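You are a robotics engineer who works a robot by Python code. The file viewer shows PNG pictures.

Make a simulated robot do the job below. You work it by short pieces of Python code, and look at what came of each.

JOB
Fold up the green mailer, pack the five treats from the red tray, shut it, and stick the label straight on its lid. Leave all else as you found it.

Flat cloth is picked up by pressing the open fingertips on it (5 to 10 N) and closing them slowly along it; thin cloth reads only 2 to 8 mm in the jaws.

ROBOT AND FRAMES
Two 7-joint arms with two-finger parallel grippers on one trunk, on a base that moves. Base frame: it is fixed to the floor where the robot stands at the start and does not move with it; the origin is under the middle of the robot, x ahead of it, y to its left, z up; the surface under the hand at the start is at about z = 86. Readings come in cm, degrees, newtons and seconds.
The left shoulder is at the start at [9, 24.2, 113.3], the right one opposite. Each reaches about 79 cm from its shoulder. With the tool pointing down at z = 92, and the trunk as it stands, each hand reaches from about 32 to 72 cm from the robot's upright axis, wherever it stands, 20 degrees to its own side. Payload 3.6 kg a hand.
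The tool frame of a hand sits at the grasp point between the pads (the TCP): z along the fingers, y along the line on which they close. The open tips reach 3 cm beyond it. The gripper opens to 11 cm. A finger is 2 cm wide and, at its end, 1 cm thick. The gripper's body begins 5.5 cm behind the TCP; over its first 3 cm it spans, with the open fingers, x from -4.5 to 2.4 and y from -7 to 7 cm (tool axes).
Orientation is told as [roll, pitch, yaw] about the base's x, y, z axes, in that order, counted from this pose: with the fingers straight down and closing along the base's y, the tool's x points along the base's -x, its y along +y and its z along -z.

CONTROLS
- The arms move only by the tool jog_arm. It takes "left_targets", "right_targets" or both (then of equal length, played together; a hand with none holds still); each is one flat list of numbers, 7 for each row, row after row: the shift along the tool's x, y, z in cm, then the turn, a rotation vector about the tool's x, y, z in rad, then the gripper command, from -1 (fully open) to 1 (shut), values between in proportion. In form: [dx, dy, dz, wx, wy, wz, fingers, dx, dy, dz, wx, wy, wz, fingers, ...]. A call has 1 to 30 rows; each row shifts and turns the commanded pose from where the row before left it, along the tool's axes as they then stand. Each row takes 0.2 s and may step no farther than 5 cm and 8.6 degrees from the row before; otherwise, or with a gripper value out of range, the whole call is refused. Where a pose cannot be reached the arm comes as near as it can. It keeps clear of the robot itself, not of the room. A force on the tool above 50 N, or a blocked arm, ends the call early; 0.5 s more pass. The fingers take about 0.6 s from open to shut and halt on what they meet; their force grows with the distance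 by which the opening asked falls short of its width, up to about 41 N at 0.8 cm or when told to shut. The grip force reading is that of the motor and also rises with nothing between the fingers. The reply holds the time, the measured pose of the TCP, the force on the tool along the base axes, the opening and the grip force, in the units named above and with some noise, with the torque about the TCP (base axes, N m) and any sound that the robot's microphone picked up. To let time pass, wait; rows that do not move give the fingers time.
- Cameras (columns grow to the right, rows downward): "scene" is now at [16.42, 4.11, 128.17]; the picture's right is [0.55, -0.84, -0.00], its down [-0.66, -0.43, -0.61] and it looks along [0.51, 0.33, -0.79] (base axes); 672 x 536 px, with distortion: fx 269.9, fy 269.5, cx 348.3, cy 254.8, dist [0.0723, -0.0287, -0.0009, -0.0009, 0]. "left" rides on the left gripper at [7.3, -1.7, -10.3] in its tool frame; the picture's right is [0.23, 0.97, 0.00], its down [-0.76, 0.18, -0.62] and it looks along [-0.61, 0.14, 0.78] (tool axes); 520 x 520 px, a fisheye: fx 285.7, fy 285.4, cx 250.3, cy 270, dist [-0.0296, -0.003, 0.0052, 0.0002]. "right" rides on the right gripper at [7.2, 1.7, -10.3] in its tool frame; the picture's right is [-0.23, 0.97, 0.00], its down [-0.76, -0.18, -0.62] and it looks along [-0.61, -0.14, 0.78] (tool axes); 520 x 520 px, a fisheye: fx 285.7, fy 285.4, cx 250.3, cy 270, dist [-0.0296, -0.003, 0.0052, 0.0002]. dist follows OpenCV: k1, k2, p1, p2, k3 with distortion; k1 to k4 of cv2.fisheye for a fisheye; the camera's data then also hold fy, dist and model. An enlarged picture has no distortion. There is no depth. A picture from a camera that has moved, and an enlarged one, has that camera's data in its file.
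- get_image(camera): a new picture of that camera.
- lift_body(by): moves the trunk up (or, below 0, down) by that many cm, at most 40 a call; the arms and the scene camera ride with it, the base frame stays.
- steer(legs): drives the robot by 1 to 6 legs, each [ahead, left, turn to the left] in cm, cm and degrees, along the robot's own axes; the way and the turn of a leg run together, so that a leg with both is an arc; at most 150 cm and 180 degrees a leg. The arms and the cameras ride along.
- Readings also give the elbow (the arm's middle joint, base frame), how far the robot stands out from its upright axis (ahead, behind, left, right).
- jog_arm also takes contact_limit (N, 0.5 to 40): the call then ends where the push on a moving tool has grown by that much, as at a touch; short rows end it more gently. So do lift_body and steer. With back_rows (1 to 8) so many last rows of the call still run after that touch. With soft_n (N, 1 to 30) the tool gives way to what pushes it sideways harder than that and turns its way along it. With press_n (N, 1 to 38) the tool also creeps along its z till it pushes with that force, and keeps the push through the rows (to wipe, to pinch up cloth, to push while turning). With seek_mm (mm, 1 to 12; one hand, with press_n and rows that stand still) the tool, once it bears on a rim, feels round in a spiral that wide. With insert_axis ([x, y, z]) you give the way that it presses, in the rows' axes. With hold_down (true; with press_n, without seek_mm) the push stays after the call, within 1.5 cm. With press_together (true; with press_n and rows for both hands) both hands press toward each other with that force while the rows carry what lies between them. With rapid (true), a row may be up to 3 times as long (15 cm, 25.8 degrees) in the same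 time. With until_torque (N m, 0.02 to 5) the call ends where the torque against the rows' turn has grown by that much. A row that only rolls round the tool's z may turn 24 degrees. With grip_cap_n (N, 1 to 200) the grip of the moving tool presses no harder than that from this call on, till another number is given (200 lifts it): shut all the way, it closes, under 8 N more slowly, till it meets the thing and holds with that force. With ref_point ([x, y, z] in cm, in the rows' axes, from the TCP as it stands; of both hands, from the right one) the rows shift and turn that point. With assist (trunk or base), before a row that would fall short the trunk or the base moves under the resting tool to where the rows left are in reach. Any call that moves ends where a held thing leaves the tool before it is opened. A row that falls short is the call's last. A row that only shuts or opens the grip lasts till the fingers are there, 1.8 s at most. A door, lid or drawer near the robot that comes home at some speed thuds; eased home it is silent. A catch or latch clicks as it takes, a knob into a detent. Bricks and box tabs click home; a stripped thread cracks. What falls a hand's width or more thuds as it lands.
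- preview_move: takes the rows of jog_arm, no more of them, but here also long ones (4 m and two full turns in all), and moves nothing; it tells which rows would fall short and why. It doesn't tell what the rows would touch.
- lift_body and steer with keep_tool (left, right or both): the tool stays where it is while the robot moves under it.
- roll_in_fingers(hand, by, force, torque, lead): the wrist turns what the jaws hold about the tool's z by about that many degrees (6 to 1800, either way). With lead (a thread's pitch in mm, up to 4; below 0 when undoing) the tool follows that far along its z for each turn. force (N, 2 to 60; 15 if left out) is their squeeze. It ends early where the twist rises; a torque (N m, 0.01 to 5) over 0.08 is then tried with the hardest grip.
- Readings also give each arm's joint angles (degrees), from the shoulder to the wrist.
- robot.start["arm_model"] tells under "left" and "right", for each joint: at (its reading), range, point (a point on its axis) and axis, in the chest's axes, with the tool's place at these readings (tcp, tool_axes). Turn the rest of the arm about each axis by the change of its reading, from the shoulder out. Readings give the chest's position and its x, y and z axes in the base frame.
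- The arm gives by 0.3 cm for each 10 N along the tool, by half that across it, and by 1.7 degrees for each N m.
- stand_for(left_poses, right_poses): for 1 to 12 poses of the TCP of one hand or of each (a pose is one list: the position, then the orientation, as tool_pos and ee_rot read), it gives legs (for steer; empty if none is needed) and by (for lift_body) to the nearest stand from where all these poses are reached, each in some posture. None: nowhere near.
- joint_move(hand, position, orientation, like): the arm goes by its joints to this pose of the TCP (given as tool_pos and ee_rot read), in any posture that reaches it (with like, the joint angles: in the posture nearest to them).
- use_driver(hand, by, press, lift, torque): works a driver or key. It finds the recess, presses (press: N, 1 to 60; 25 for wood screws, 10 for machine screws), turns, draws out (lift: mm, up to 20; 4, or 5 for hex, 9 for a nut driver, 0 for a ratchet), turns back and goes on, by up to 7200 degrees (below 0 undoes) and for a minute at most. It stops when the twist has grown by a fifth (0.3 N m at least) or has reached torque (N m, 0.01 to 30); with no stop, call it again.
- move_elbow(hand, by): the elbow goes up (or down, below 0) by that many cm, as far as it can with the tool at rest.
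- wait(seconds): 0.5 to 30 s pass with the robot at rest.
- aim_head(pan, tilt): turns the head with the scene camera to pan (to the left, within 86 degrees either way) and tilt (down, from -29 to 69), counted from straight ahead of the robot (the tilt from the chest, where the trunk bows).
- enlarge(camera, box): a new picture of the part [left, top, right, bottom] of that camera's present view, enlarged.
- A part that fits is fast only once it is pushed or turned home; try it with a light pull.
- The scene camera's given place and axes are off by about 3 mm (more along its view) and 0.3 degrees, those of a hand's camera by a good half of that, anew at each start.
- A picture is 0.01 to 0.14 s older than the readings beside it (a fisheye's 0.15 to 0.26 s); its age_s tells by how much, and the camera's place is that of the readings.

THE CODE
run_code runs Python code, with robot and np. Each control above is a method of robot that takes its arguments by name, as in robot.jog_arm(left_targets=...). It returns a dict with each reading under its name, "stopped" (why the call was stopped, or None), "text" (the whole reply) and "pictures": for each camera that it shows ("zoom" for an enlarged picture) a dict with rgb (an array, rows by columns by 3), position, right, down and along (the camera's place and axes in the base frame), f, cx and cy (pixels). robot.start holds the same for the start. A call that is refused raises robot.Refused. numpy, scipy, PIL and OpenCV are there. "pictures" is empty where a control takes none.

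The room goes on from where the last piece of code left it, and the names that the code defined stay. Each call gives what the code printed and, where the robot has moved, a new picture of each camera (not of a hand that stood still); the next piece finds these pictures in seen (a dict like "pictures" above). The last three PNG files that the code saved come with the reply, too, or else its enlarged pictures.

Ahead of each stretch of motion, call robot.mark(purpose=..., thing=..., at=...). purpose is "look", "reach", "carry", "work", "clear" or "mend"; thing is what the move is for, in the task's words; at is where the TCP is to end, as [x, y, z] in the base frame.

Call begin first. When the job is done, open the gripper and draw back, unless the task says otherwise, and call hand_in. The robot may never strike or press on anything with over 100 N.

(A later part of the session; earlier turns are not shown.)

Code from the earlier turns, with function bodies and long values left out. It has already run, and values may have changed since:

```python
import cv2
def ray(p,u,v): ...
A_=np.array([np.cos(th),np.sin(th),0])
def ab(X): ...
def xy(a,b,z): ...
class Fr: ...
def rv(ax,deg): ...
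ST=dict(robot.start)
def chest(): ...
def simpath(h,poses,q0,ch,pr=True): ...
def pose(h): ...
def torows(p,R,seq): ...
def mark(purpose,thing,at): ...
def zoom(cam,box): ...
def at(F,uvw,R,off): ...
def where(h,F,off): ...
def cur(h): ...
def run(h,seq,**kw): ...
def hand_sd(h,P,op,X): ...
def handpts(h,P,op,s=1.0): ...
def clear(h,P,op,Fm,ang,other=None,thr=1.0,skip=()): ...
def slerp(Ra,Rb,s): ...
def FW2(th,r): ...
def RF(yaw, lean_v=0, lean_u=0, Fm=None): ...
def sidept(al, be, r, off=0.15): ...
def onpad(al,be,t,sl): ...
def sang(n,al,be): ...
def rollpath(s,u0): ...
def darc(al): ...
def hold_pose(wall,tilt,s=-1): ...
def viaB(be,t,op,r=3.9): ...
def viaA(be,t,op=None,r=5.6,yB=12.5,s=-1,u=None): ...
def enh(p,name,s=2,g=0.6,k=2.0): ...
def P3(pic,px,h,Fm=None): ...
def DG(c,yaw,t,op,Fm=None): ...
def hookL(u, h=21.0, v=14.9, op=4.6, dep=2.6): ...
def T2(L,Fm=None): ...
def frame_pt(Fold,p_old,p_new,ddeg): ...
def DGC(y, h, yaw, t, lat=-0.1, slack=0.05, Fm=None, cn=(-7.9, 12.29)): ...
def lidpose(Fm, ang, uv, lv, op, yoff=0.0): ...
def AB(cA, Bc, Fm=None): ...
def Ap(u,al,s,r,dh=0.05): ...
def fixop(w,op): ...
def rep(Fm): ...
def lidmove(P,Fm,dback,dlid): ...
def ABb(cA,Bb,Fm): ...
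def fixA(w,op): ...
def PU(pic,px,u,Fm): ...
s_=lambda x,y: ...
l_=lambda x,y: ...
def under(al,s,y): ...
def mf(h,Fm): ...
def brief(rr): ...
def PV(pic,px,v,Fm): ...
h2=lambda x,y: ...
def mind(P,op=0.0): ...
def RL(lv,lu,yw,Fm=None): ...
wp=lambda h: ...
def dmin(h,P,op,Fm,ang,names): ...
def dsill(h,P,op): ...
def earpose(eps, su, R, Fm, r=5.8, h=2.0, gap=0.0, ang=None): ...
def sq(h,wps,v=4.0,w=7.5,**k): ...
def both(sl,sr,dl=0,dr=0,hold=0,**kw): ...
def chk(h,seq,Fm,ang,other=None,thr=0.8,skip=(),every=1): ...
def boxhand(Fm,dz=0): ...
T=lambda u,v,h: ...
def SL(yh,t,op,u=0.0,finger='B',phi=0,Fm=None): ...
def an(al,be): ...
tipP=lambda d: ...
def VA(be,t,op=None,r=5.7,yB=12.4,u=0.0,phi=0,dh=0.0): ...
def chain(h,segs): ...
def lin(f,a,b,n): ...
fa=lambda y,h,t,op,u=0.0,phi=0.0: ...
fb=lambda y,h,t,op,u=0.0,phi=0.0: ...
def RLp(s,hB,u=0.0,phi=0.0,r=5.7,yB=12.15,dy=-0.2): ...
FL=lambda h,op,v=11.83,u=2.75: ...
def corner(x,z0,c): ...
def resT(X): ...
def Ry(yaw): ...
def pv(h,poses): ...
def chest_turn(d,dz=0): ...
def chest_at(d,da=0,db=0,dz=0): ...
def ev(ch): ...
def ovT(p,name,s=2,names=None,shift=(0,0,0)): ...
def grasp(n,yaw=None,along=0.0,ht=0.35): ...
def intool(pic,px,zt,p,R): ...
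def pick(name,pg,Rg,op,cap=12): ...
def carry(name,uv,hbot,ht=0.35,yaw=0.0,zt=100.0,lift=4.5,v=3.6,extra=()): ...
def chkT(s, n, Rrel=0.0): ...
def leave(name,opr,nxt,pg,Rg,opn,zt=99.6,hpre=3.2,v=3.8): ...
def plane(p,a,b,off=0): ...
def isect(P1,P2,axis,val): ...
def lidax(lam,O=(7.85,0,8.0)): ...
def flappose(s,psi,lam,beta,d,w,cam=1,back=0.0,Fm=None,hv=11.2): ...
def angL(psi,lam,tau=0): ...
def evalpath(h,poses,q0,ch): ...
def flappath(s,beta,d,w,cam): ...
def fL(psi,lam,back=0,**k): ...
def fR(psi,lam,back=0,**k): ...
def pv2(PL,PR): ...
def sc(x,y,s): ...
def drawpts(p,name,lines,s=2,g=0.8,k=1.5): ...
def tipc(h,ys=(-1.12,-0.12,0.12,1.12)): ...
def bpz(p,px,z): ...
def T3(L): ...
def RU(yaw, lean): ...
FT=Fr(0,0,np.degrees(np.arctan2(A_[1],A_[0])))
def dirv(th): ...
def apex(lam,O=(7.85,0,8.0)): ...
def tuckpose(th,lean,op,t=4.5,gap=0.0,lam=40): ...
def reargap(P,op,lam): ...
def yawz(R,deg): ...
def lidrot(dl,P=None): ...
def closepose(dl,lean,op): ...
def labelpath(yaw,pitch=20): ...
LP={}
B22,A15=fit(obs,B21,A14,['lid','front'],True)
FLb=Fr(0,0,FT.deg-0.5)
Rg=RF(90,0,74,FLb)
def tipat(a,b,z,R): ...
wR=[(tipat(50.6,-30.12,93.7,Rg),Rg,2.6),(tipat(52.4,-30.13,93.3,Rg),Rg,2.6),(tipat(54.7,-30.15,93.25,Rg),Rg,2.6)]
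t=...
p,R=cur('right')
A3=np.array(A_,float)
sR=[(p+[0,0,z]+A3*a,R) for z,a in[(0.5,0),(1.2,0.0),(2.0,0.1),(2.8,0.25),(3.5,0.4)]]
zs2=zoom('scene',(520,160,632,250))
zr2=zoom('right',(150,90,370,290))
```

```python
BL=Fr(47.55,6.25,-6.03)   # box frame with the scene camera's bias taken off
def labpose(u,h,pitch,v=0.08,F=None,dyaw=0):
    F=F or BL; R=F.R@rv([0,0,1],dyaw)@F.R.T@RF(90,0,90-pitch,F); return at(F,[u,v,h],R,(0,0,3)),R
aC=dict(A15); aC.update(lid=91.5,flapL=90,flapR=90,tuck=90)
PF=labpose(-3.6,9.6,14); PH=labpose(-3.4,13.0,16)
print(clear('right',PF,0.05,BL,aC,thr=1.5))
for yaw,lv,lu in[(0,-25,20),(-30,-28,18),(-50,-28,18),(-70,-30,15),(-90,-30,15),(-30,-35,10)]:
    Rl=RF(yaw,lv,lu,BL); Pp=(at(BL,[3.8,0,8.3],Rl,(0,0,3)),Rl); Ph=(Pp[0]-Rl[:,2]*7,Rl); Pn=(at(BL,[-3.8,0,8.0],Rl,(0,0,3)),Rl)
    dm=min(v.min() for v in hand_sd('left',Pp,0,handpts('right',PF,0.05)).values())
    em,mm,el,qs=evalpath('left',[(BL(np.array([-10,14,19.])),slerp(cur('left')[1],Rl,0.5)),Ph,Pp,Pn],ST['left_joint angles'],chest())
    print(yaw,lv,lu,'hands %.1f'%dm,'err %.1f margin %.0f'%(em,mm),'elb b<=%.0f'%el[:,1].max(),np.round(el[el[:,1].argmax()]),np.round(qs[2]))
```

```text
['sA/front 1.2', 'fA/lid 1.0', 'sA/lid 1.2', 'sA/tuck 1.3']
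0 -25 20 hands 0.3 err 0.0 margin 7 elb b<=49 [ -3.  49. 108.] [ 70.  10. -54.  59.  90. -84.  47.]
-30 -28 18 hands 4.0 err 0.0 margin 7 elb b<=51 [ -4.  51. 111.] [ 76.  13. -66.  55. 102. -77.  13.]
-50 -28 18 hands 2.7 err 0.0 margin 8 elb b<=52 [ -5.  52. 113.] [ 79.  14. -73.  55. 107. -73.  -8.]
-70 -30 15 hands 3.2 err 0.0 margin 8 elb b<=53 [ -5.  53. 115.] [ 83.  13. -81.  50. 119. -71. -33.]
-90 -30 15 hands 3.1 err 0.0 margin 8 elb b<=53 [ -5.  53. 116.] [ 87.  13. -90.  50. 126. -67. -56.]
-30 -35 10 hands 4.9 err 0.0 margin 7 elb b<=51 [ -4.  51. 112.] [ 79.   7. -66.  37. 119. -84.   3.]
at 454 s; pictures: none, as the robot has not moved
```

```python
RLp=RF(-30,-30,16,BL); PLp=(at(BL,[3.8,0,8.3],RLp,(0,0,3)),RLp); PLh=(PLp[0]-RLp[:,2]*7,RLp)
p,R=cur('right'); pl_,Rl=cur('left')
wR=[(p+[0,0,3.0]-A3*0.8,R,0.0),(xy(46,-14,103.0),slerp(R,PH[1],0.4),0.0),(PH[0]+BL.R@np.array([0,-4,2.0]),PH[1],0.0),(*PH,0.0)]
wL=[(BL(np.array([-12,13,17.5])),slerp(Rl,RLp,0.4),1.5),(*PLh,0.0)]
sR=sq('right',wR,v=3.2,w=6); sL=sq('left',wL,v=2.5,w=6); print(len(sR),len(sL))
chk('right',sR,BL,aC,other=sL,thr=2); chk('left',sL,BL,aC,thr=2)
print(np.round(evalpath('left',[s[:2] for s in sL],ST['left_joint angles'],chest())[2][::4]).tolist())
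n=max(len(sL),len(sR))
t=robot.preview_move(left_targets=torows(pl_,Rl,sL+[sL[-1]]*(n-len(sL))),right_targets=torows(p,R,sR+[sR[-1]]*(n-len(sR))))['text']; print(t)
_=simpath('right',[w[:2] for w in wR]+[PF],ST['right_joint angles'],chest())
```

```text
19 14
[[-15.0, 46.0, 101.0], [-12.0, 48.0, 103.0], [-8.0, 50.0, 107.0], [-4.0, 50.0, 109.0], [0.0, 49.0, 111.0], [6.0, 46.0, 112.0], [11.0, 42.0, 114.0]]
every row is in reach
right err 0.0 max 0.0 [ 64.  77. -85. 113.   2. -60.  31.] elbow [ 15. -50. 117.] wrist [ 33. -30. 106.]
right err 0.0 max 0.0 [ 65.  57. -82. 125.  19. -95.  32.] elbow [ 22. -43. 112.] wrist [ 28. -15. 108.]
right err 0.0 max 0.0 [  62.    9.  -82.  102.   23. -121.   35.] elbow [ 25. -19. 105.] wrist [ 21.  10. 107.]
right err 0.0 max 0.0 [  62.    2.  -84.   91.   21. -118.   37.] elbow [ 24. -15. 105.] wrist [ 21.  14. 105.]
right err 0.0 max 0.0 [  60.    2.  -89.   87.   16. -114.   41.] elbow [ 23. -15. 104.] wrist [ 20.  14. 101.]
at 454 s; pictures: scene
```

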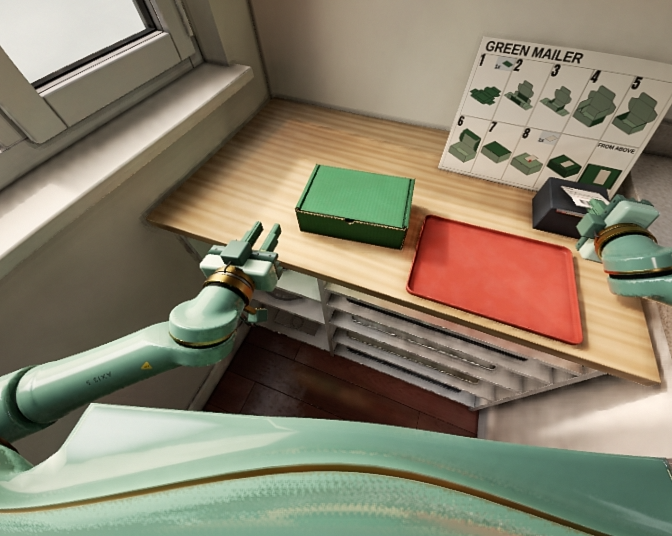

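```python
PH=labpose(-3.4,13.8,16); PLh=(PLp[0]-RLp[:,2]*8.5,RLp)
wR=[(p+[0,0,3.0]-A3*0.8,R,0.0),(xy(46,-14,103.5),slerp(R,PH[1],0.4),0.0),(PH[0]+BL.R@np.array([0,-4,1.8]),PH[1],0.0),(*PH,0.0)]
wL=[(BL(np.array([-12,13,17.5])),slerp(Rl,RLp,0.4),1.5),(*PLh,0.0)]
sR=sq('right',wR,v=3.2,w=6); sL=sq('left',wL,v=2.5,w=6)
mark('carry','label',PH[0]); r=both(sL,sR,dl=max(0,len(sR)-len(sL)-1),hold=2)
zs3=zoom('scene',(280,140,430,260)); enh(zs3,'a.png',2,0.9,1.15)
```

```text
t 458.8 stopped: None
  left [48.97, 11.8, 103.91] [-18.3, -28.7, -35.7] F [0.9, 0.4, -0.2] T [0.01, 0.0, 0.01] op 0.0 gf 31.4 
     q [80.1, 21.7, -62.4, 66.2, 111.8, -88.6, 20.8] elb [ 12.  40. 115.]
  right [41.4, 6.98, 100.78] [-74.1, 0.0, 84.0] F [-0.2, -0.4, -0.3] T [0.0, 0.01, 0.0] op 0.03 gf 11.1 
     q [64.5, 2.7, -85.6, 92.9, 24.2, -119.8, 38.8] elb [ 24. -15. 106.]
  * left_mean force [-0.32, -0.07, 0.12]
  * right_mean force [0.04, 0.42, -0.17]
  * stops so far 2, the hardest at 58 N
   miss left [-0.23 -0.06 -0.06] 0.2 deg
   miss right [ 0.09 -0.01  0.05] 0.1 deg
at 459 s; pictures: scene, right, left, a.png
```

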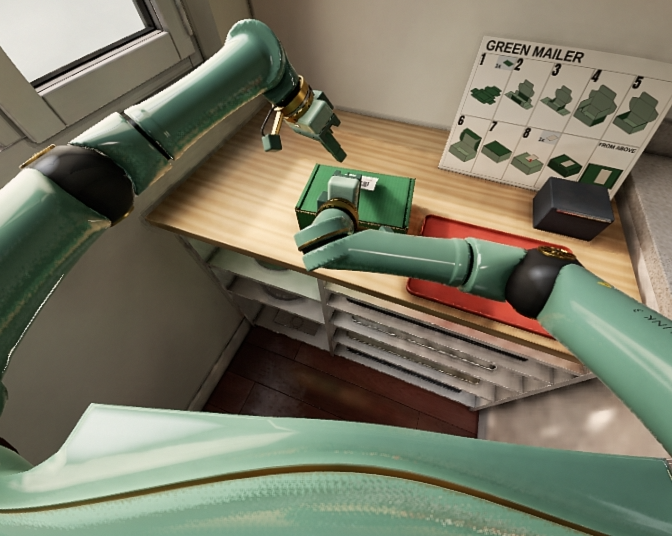

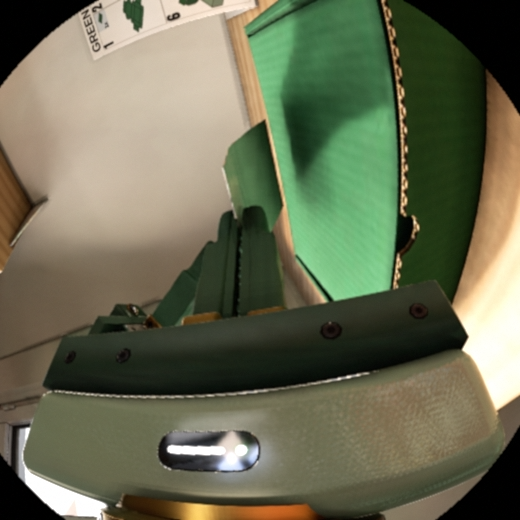

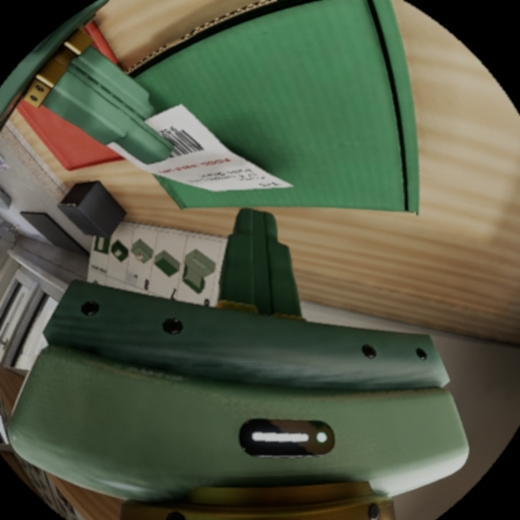

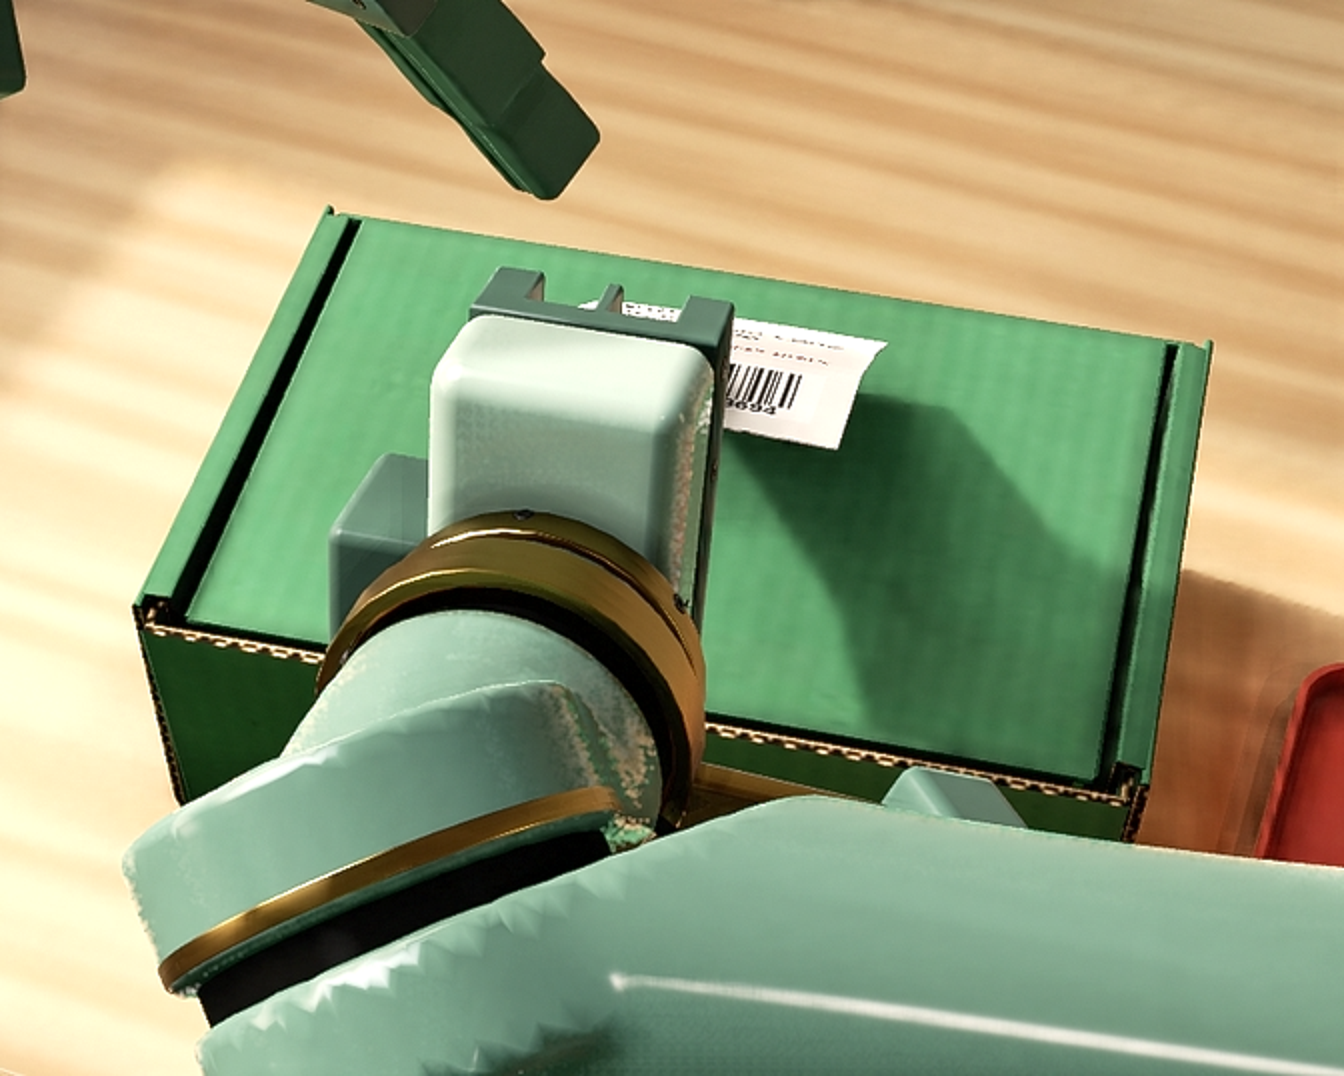

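```python
zl3=zoom('left',(95,40,315,230)); zr3=zoom('right',(195,90,345,280))
enh(zl3,'a.png',2.4,0.8,1.4); enh(zr3,'b.png',2.4,0.7,1.6); print(zl3['rgb'].shape,zr3['rgb'].shape)
```

```text
(520, 520, 3) (520, 520, 3)
at 459 s; pictures: a.png, b.png
```

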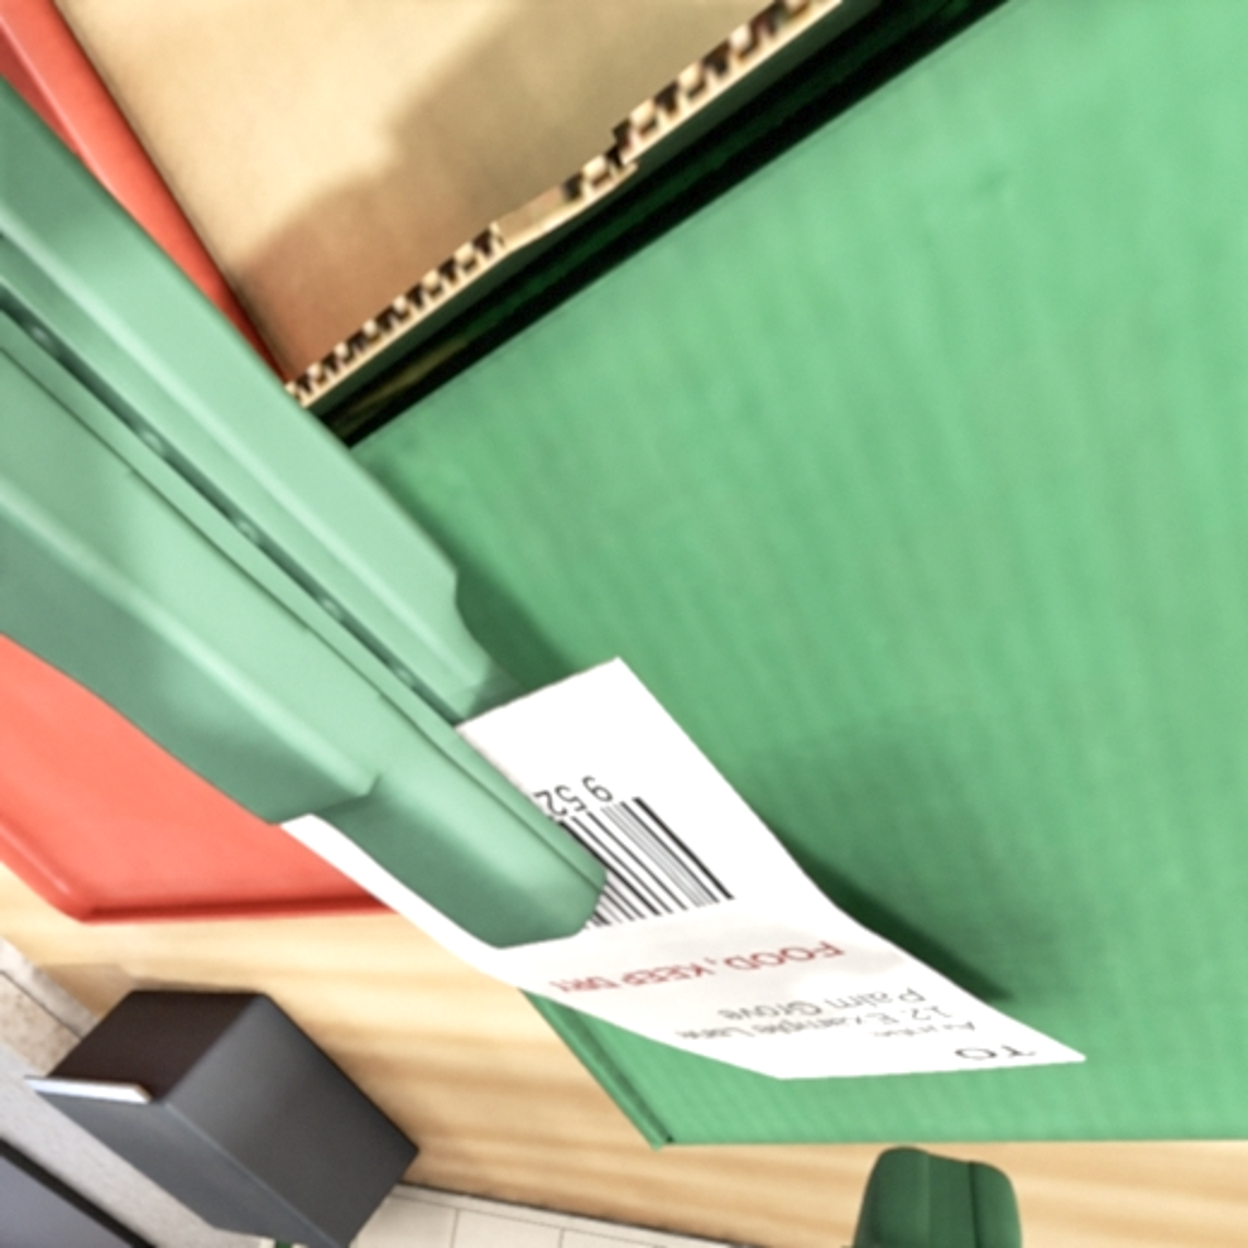

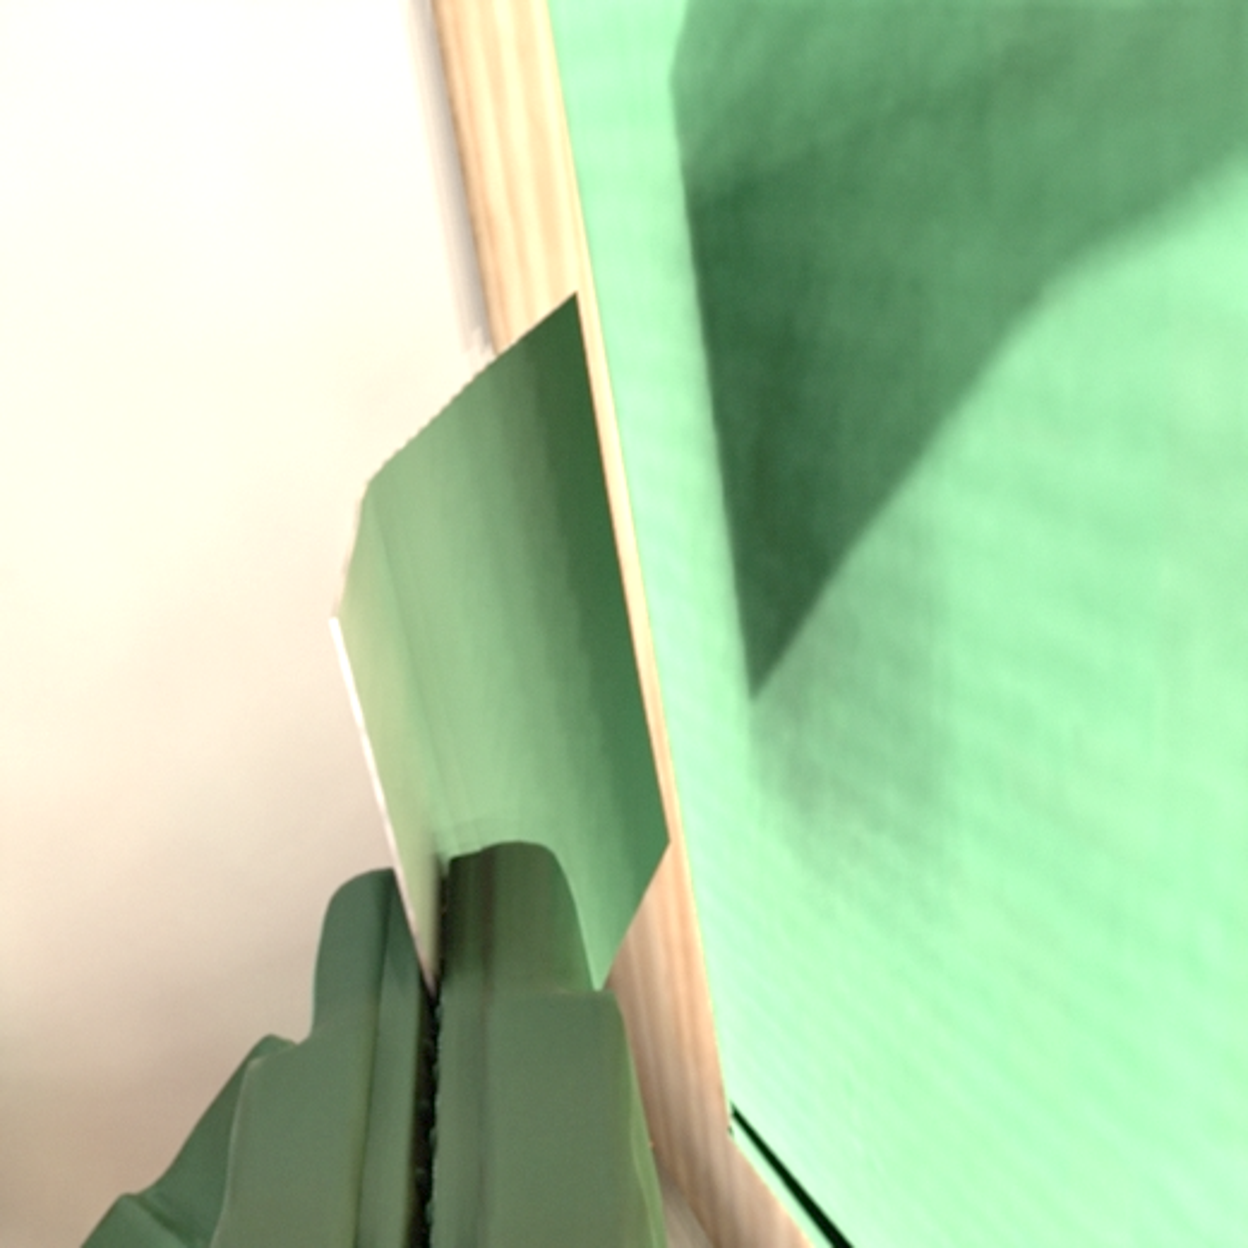

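```python
s=2.4
Ls=seen['left']; Rs=seen['right']
FL_=T2([(zl3,*sc(1085,1057,s)),(zr3,*sc(669,840,s))],BL); FR_=T2([(zl3,*sc(782,1079,s)),(zr3,*sc(577,292,s)),(zs3,*h2(888,342))],BL); FR2=T2([(zl3,*sc(782,1079,s)),(zr3,*sc(577,292,s))],BL)
NR_=T2([(zl3,*sc(279,824,s)),(zr3,*sc(333,618,s))],BL); NR2=T2([(zr3,*sc(333,618,s)),(zs3,*h2(837,449))],BL)
print('far left',FL_,'far right',FR_,FR2,'near right',NR_,NR2)
p,R=pose('right')
def onjaw(pic,px):
    d=R.T@ray(pic,*px); c=R.T@(np.array(pic['position'])-p); X=c+d*(0-c[1])/d[1]; return np.round(X,2),np.round(BL.inv(p+R@X),2)
print('near left',onjaw(zl3,sc(617,658,s)),'near right',onjaw(zl3,sc(279,824,s)),onjaw(zs3,h2(837,449)), 'hinge left',onjaw(zl3,sc(815,885,s)))
print('lid back right',T2([(zl3,*sc(675,1142,s)),(zs3,*h2(1167,345))],BL),T2([(zl3,*sc(675,1142,s)),(Rs,252.5,37)],BL))
print('lid back left',T2([(zr3,*sc(735,1103,s)),(zs3,*h2(362,222))],BL),T2([(zr3,*sc(735,1103,s)),(Ls,404,211)],BL))
for q in[(675,1142),(1240,1139)]: print('back edge',np.round(P3(zl3,sc(*q,s),8.15,BL),2))
for q in[(352,447),(1003,0)]: print('front edge',np.round(P3(zl3,sc(*q,s),7.7,BL),2))
for q in[(549,0),(728,1100)]: print('back edge r',np.round(P3(zr3,sc(*q,s),8.15,BL),2))
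```

```text
far left [4.41 3.8  9.49] far right [ 4.57 -3.83  9.37] [ 4.61 -3.83  9.39] near right [-5.07 -3.74 14.54] [-5.83 -4.   14.71]
near left (array([-3.62,  0.  ,  0.74]), array([-5.48,  3.7 , 14.48])) near right (array([3.97, 0.  , 1.17]), array([-5.06, -3.89, 14.36])) (array([4.04, 0.  , 0.58]), array([-5.63, -3.96, 14.52])) hinge left (array([-3.64,  0.  ,  4.09]), array([-2.27,  3.72, 13.56]))
lid back right [  7.91 -10.94   7.96] [  8.16 -11.26   7.72]
lid back left [ 7.39 11.32  8.26] [ 7.71 11.54  8.19]
back edge [  7.81 -10.74   8.15]
back edge [7.95 5.7  8.15]
front edge [-7.43 -5.76  7.7 ]
front edge [-7.41  6.16  7.7 ]
back edge r [ 7.86 -6.73  8.15]
back edge r [ 8.05 11.75  8.15]
at 459 s; pictures: none, as the robot has not moved
```

```python
def lp(u,h,pitch): return (*labpose(u,h,pitch,v=0.36,dyaw=-0.8),0.0)
seq=[lp(-3.0,13.6,16),lp(-2.4,13.2,16),lp(-2.05,12.8,16),lp(-2.0,12.45,16)]
for ht,pt in[(12.0,16),(11.4,15.6),(10.8,15.2),(10.2,14.7),(9.75,14.3),(9.5,14)]:
    du=1.54+np.sqrt(7.63**2-(ht-0.42-8.12)**2)-0.1*(12.45-ht)/3; seq.append(lp(5.92-du,ht,pt))
print([np.round(BL.inv(s[0]+3*s[1][:,2]),2).tolist() for s in seq])
def lowoff(R,op=0.0):
    C=np.array([[x,y,3.0] for x in(-0.9,0.9) for y in(-op/2-0.9,op/2+0.9)]); return C[np.argmin((C@R.T)[:,2])]
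off=lowoff(RLp); print(off)
def lpress(u,h,v=0.2,R=None): R=RLp if R is None else R; return (at(BL,[u,v,h],R,lowoff(R)),R,0.0)
wL=[lpress(3.0,12.0,1.5),lpress(4.1,9.6)]
sL=sq('left',wL,v=1.6,w=6); print(len(sL),len(seq))
chk('left',sL,BL,aC,other=seq[-len(sL):],thr=1.5)
mark('carry','label',seq[-1][0]); r=both(sL,seq,dl=len(seq)-len(sL)+1,hold=2)
zl3=zoom('left',(110,0,390,270)); zr3=zoom('right',(170,60,350,280)); zs3=zoom('scene',(280,140,430,260))
enh(zl3,'a.png',2.4,0.8,1.4); enh(zr3,'b.png',2.4,0.7,1.6); enh(zs3,'c.png',2,0.9,1.15)
```

```text
[[-3.0, 0.36, 13.6], [-2.4, 0.36, 13.2], [-2.05, 0.36, 12.8], [-2.0, 0.36, 12.45], [-2.41, 0.36, 12.0], [-2.66, 0.36, 11.4], [-2.85, 0.36, 10.8], [-2.99, 0.36, 10.2], [-3.06, 0.36, 9.75], [-3.09, 0.36, 9.5]]
[0.9 0.9 3. ]
7 10
t 461.5 stopped: None
  left [51.07, 6.55, 98.97] [-18.4, -28.6, -35.6] F [0.0, -0.3, -0.3] T [0.03, 0.02, 0.0] op 0.0 gf 32.1 
     q [78.0, 10.0, -63.0, 51.3, 105.5, -82.0, 13.1] elb [ 15.  34. 113.]
  right [41.69, 7.27, 96.27] [-76.0, 0.0, 83.0] F [-0.5, 0.2, 0.6] T [0.03, 0.01, -0.02] op 0.03 gf 10.6 
     q [62.0, 0.9, -90.0, 84.9, 17.7, -114.7, 42.3] elb [ 24. -14. 104.]
  * left_mean force [0.23, 0.01, 0.18]
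  * right_mean force [0.18, -0.23, -0.12]
  * stops so far 2, the hardest at 58 N
   miss left [-0.06  0.04  0.09] 0.1 deg
   miss right [ 0.07 -0.01 -0.06] 0.2 deg
at 462 s; pictures: scene, right, left, a.png, b.png, c.png
```

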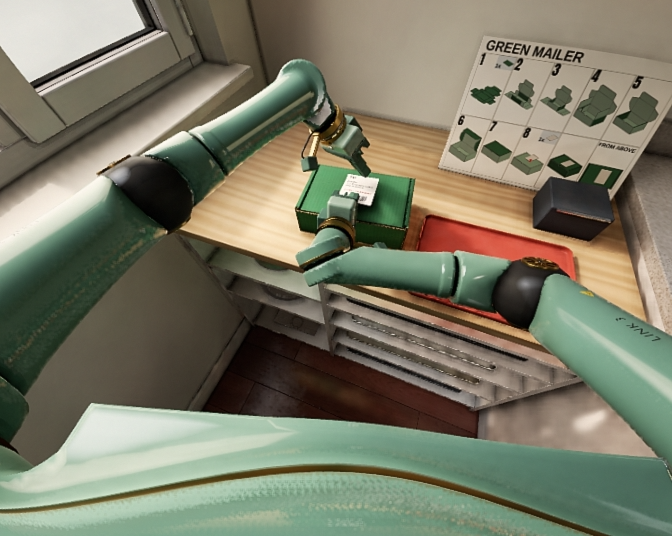

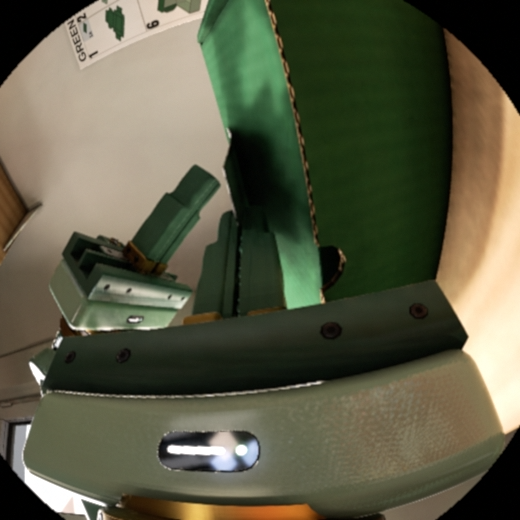

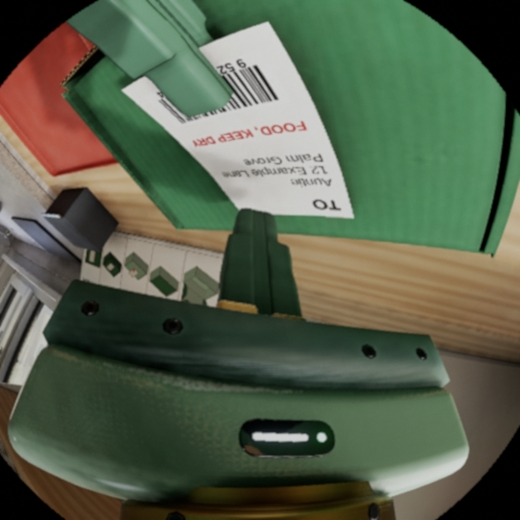

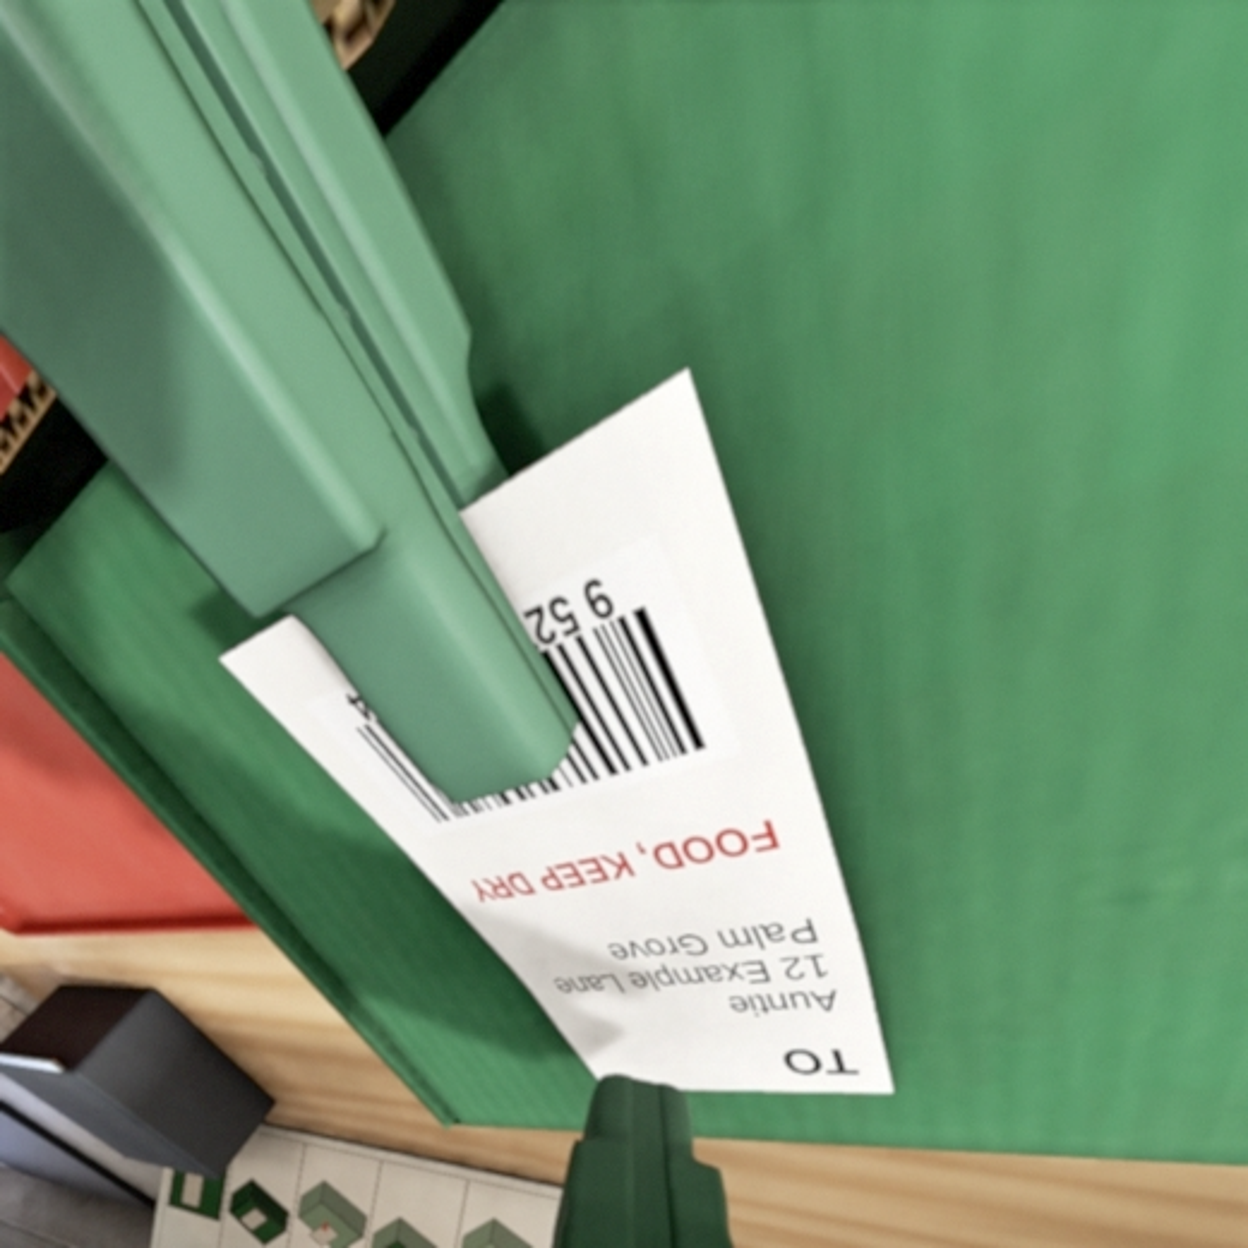

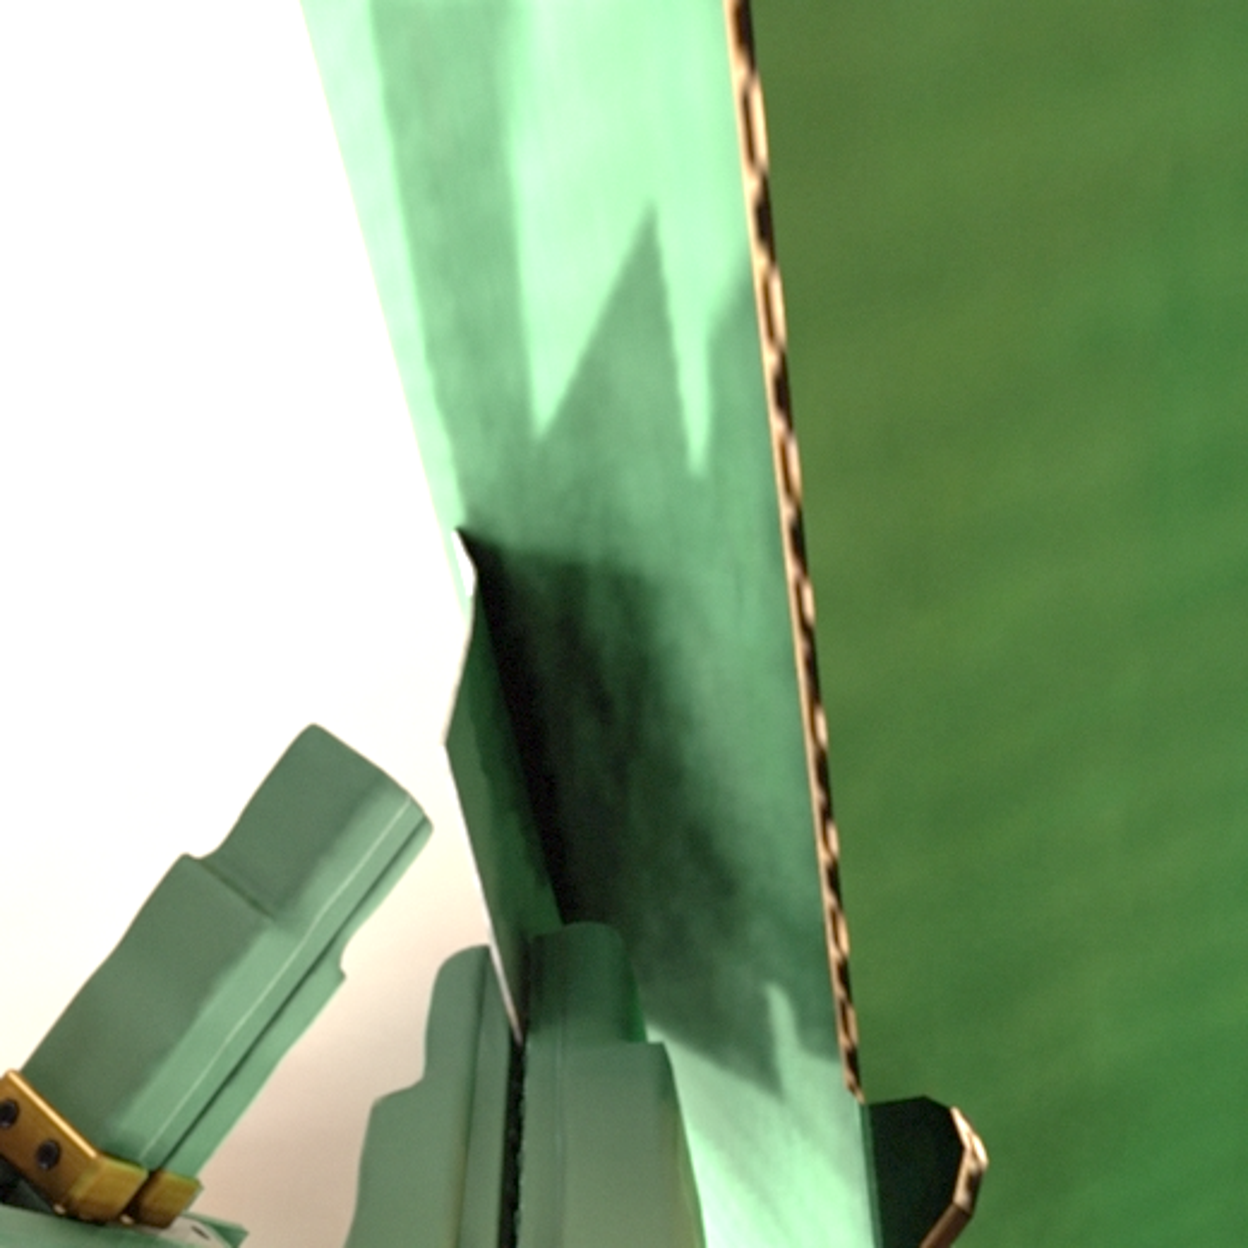

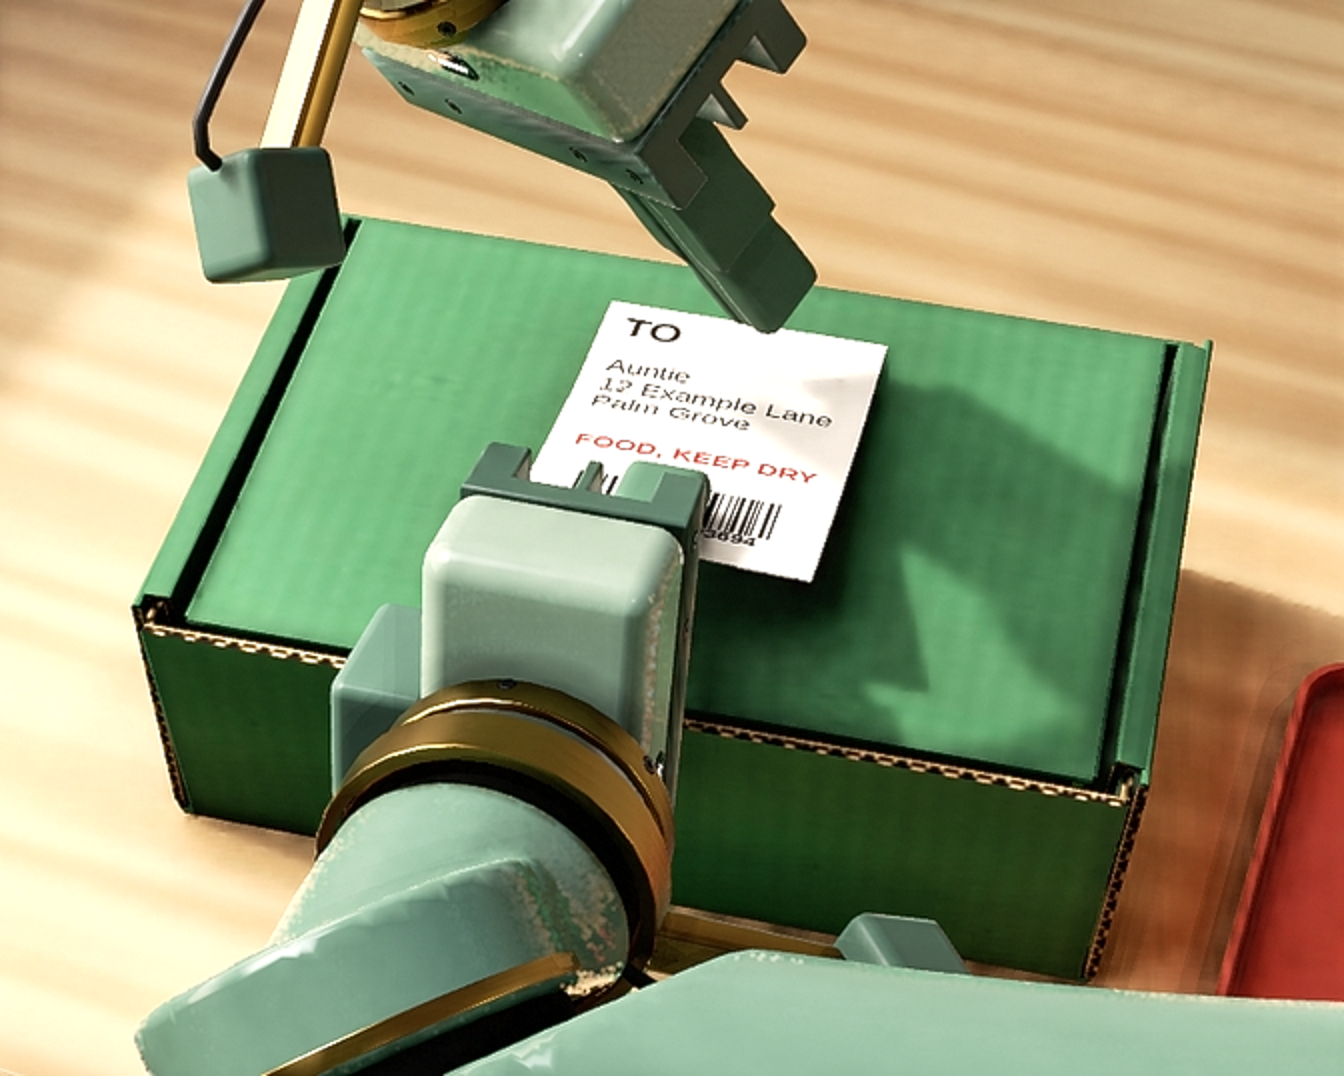

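```python
Hm=cv2.getPerspectiveTransform(np.float32([(186,621),(1095,780),(1167,345),(362,222)]),np.float32([(-7.65,11.12),(-7.65,-11.12),(7.65,-11.12),(7.65,11.12)])) if 'cv2' in globals() else None
import cv2
Hm=cv2.getPerspectiveTransform(np.float32([(186,621),(1095,780),(1167,345),(362,222)]),np.float32([(-7.65,11.12),(-7.65,-11.12),(7.65,-11.12),(7.65,11.12)]))
print('far corners on the lid',cv2.perspectiveTransform(np.float32([[(611,301),(888,346)]]),Hm).round(2))
print('far left',T2([(zl3,*sc(893,1093,s)),(zs3,*h2(611,301))],BL),'far right',T2([(zr3,*sc(456,527,s)),(zs3,*h2(888,346))],BL))
p,R=pose('right'); print('near left',onjaw(zl3,sc(688,367,s)),'near right',onjaw(zl3,sc(218,659,s)),onjaw(zs3,h2(811,582)))
print('left cam: far left',np.round(P3(zl3,sc(893,1093,s),8.15,BL),2),'far edge',np.round(P3(zl3,sc(700,1093,s),8.15,BL),2),'lid back',np.round(P3(zl3,sc(460,1124,s),8.15,BL),2),np.round(P3(zl3,sc(1240,1162,s),8.15,BL),2))
```

```text
far corners on the lid [[[ 6.03  3.67]
  [ 5.94 -3.91]]]
far left [6.29 3.91 7.91] far right [ 5.81 -3.81  8.16]
near left (array([-3.65,  0.  ,  1.11]), array([-4.79,  4.03,  9.9 ])) near right (array([4.03, 0.  , 1.16]), array([-4.88, -3.65,  9.89])) (array([3.99, 0.  , 0.92]), array([-5.11, -3.61,  9.95]))
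left cam: far left [6.11 3.98 8.15] far edge [ 6.17 -0.62  8.15] lid back [  7.86 -10.56   8.15] [7.88 9.86 8.15]
at 462 s; pictures: none, as the robot has not moved
```

```python
sL=[lpress(4.1,h) for h in(9.15,8.7,8.35,8.1,7.95,7.82)]
mark('work','label',sL[-1][0]); r=run('left',sL+[sL[-1]]*3,contact_limit=9)
print(where('left',BL,off))
```

```text
t 463.5 stopped: None
  left [51.08, 6.46, 97.18] [-18.4, -28.7, -35.6] F [-0.2, -0.4, 2.3] T [-0.01, 0.03, 0.03] op 0.0 gf 32.2 
     q [76.4, 9.6, -62.9, 50.3, 104.2, -80.3, 11.2] elb [ 14.  34. 113.]
  * left_mean force [-0.79, -0.01, 1.41]
  * right_mean force [0.99, 0.0, -0.1]
  * stops so far 2, the hardest at 58 N
   miss [-0.05 -0.05  0.08]
[4.06 0.15 7.9 ]
at 464 s; pictures: scene, left
```

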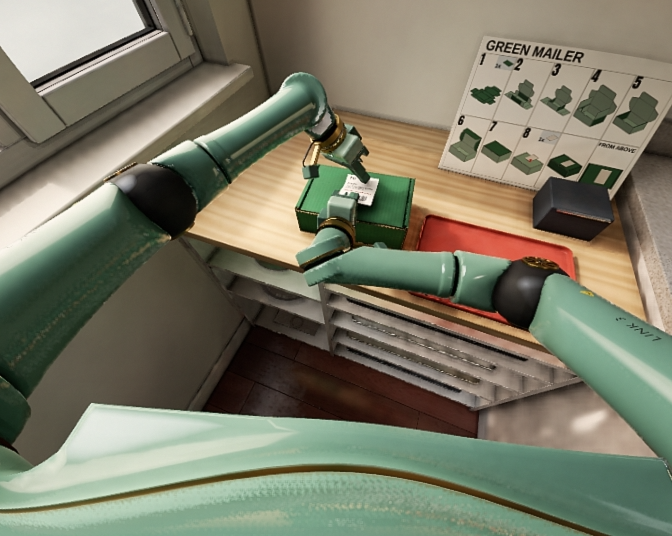

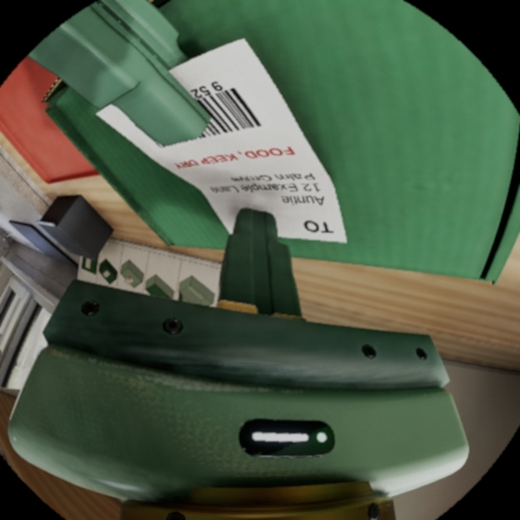

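```python
mark('work','label',lpress(4.1,7.58)[0])
r=both([lpress(4.1,7.7),lpress(4.1,7.58)],[lp(-3.03,9.5,14),lp(-3.0,9.48,14)],hold=3)
zl3=zoom('left',(90,20,370,290)); enh(zl3,'a.png',2,0.8,1.4); brief(r)
```

```text
t 464.6 stopped: None
  left [51.08, 6.47, 97.14] [-18.5, -28.8, -35.5] F [-2.3, -0.1, 5.3] T [-0.01, 0.02, -0.02] op 0.0 gf 31.7 
     q [76.3, 9.5, -62.8, 50.0, 104.2, -80.2, 10.9] elb [ 15.  34. 113.]
  right [41.77, 7.25, 96.42] [-76.0, 0.0, 83.0] F [0.8, -0.1, -0.5] T [0.0, 0.03, -0.01] op 0.03 gf 11.2 
     q [62.1, 0.9, -90.0, 84.8, 17.7, -114.5, 42.2] elb [ 23. -14. 105.]
  * left_mean force [-1.96, -0.29, 5.23]
  * right_mean force [0.7, -0.31, -0.2]
  * stops so far 2, the hardest at 58 N
   miss left [-0.05 -0.04  0.28] 0.2 deg
   miss right [ 0.06 -0.02  0.11] 0.2 deg
clock: 464.6
left_tool_pos: [51.08, 6.47, 97.14]
left_force: [-2.3, -0.1, 5.3]
left_mean force: [-1.96, -0.29, 5.23]
left_wrist_torque: [-0.01, 0.02, -0.02]
left_opening: 0.0
left_grip_force: 31.7
right_tool_pos: [41.77, 7.25, 96.42]
right_ee_rot: [-76.0, 0.0, 83.0]
right_force: [0.8, -0.1, -0.5]
right_mean force: [0.7, -0.31, -0.2]
right_wrist_torque: [0.0, 0.03, -0.01]
right_opening: 0.03
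right_grip_force: 11.2
stops so far: 2, the hardest at 58 N
at 465 s; pictures: scene, a.png
```

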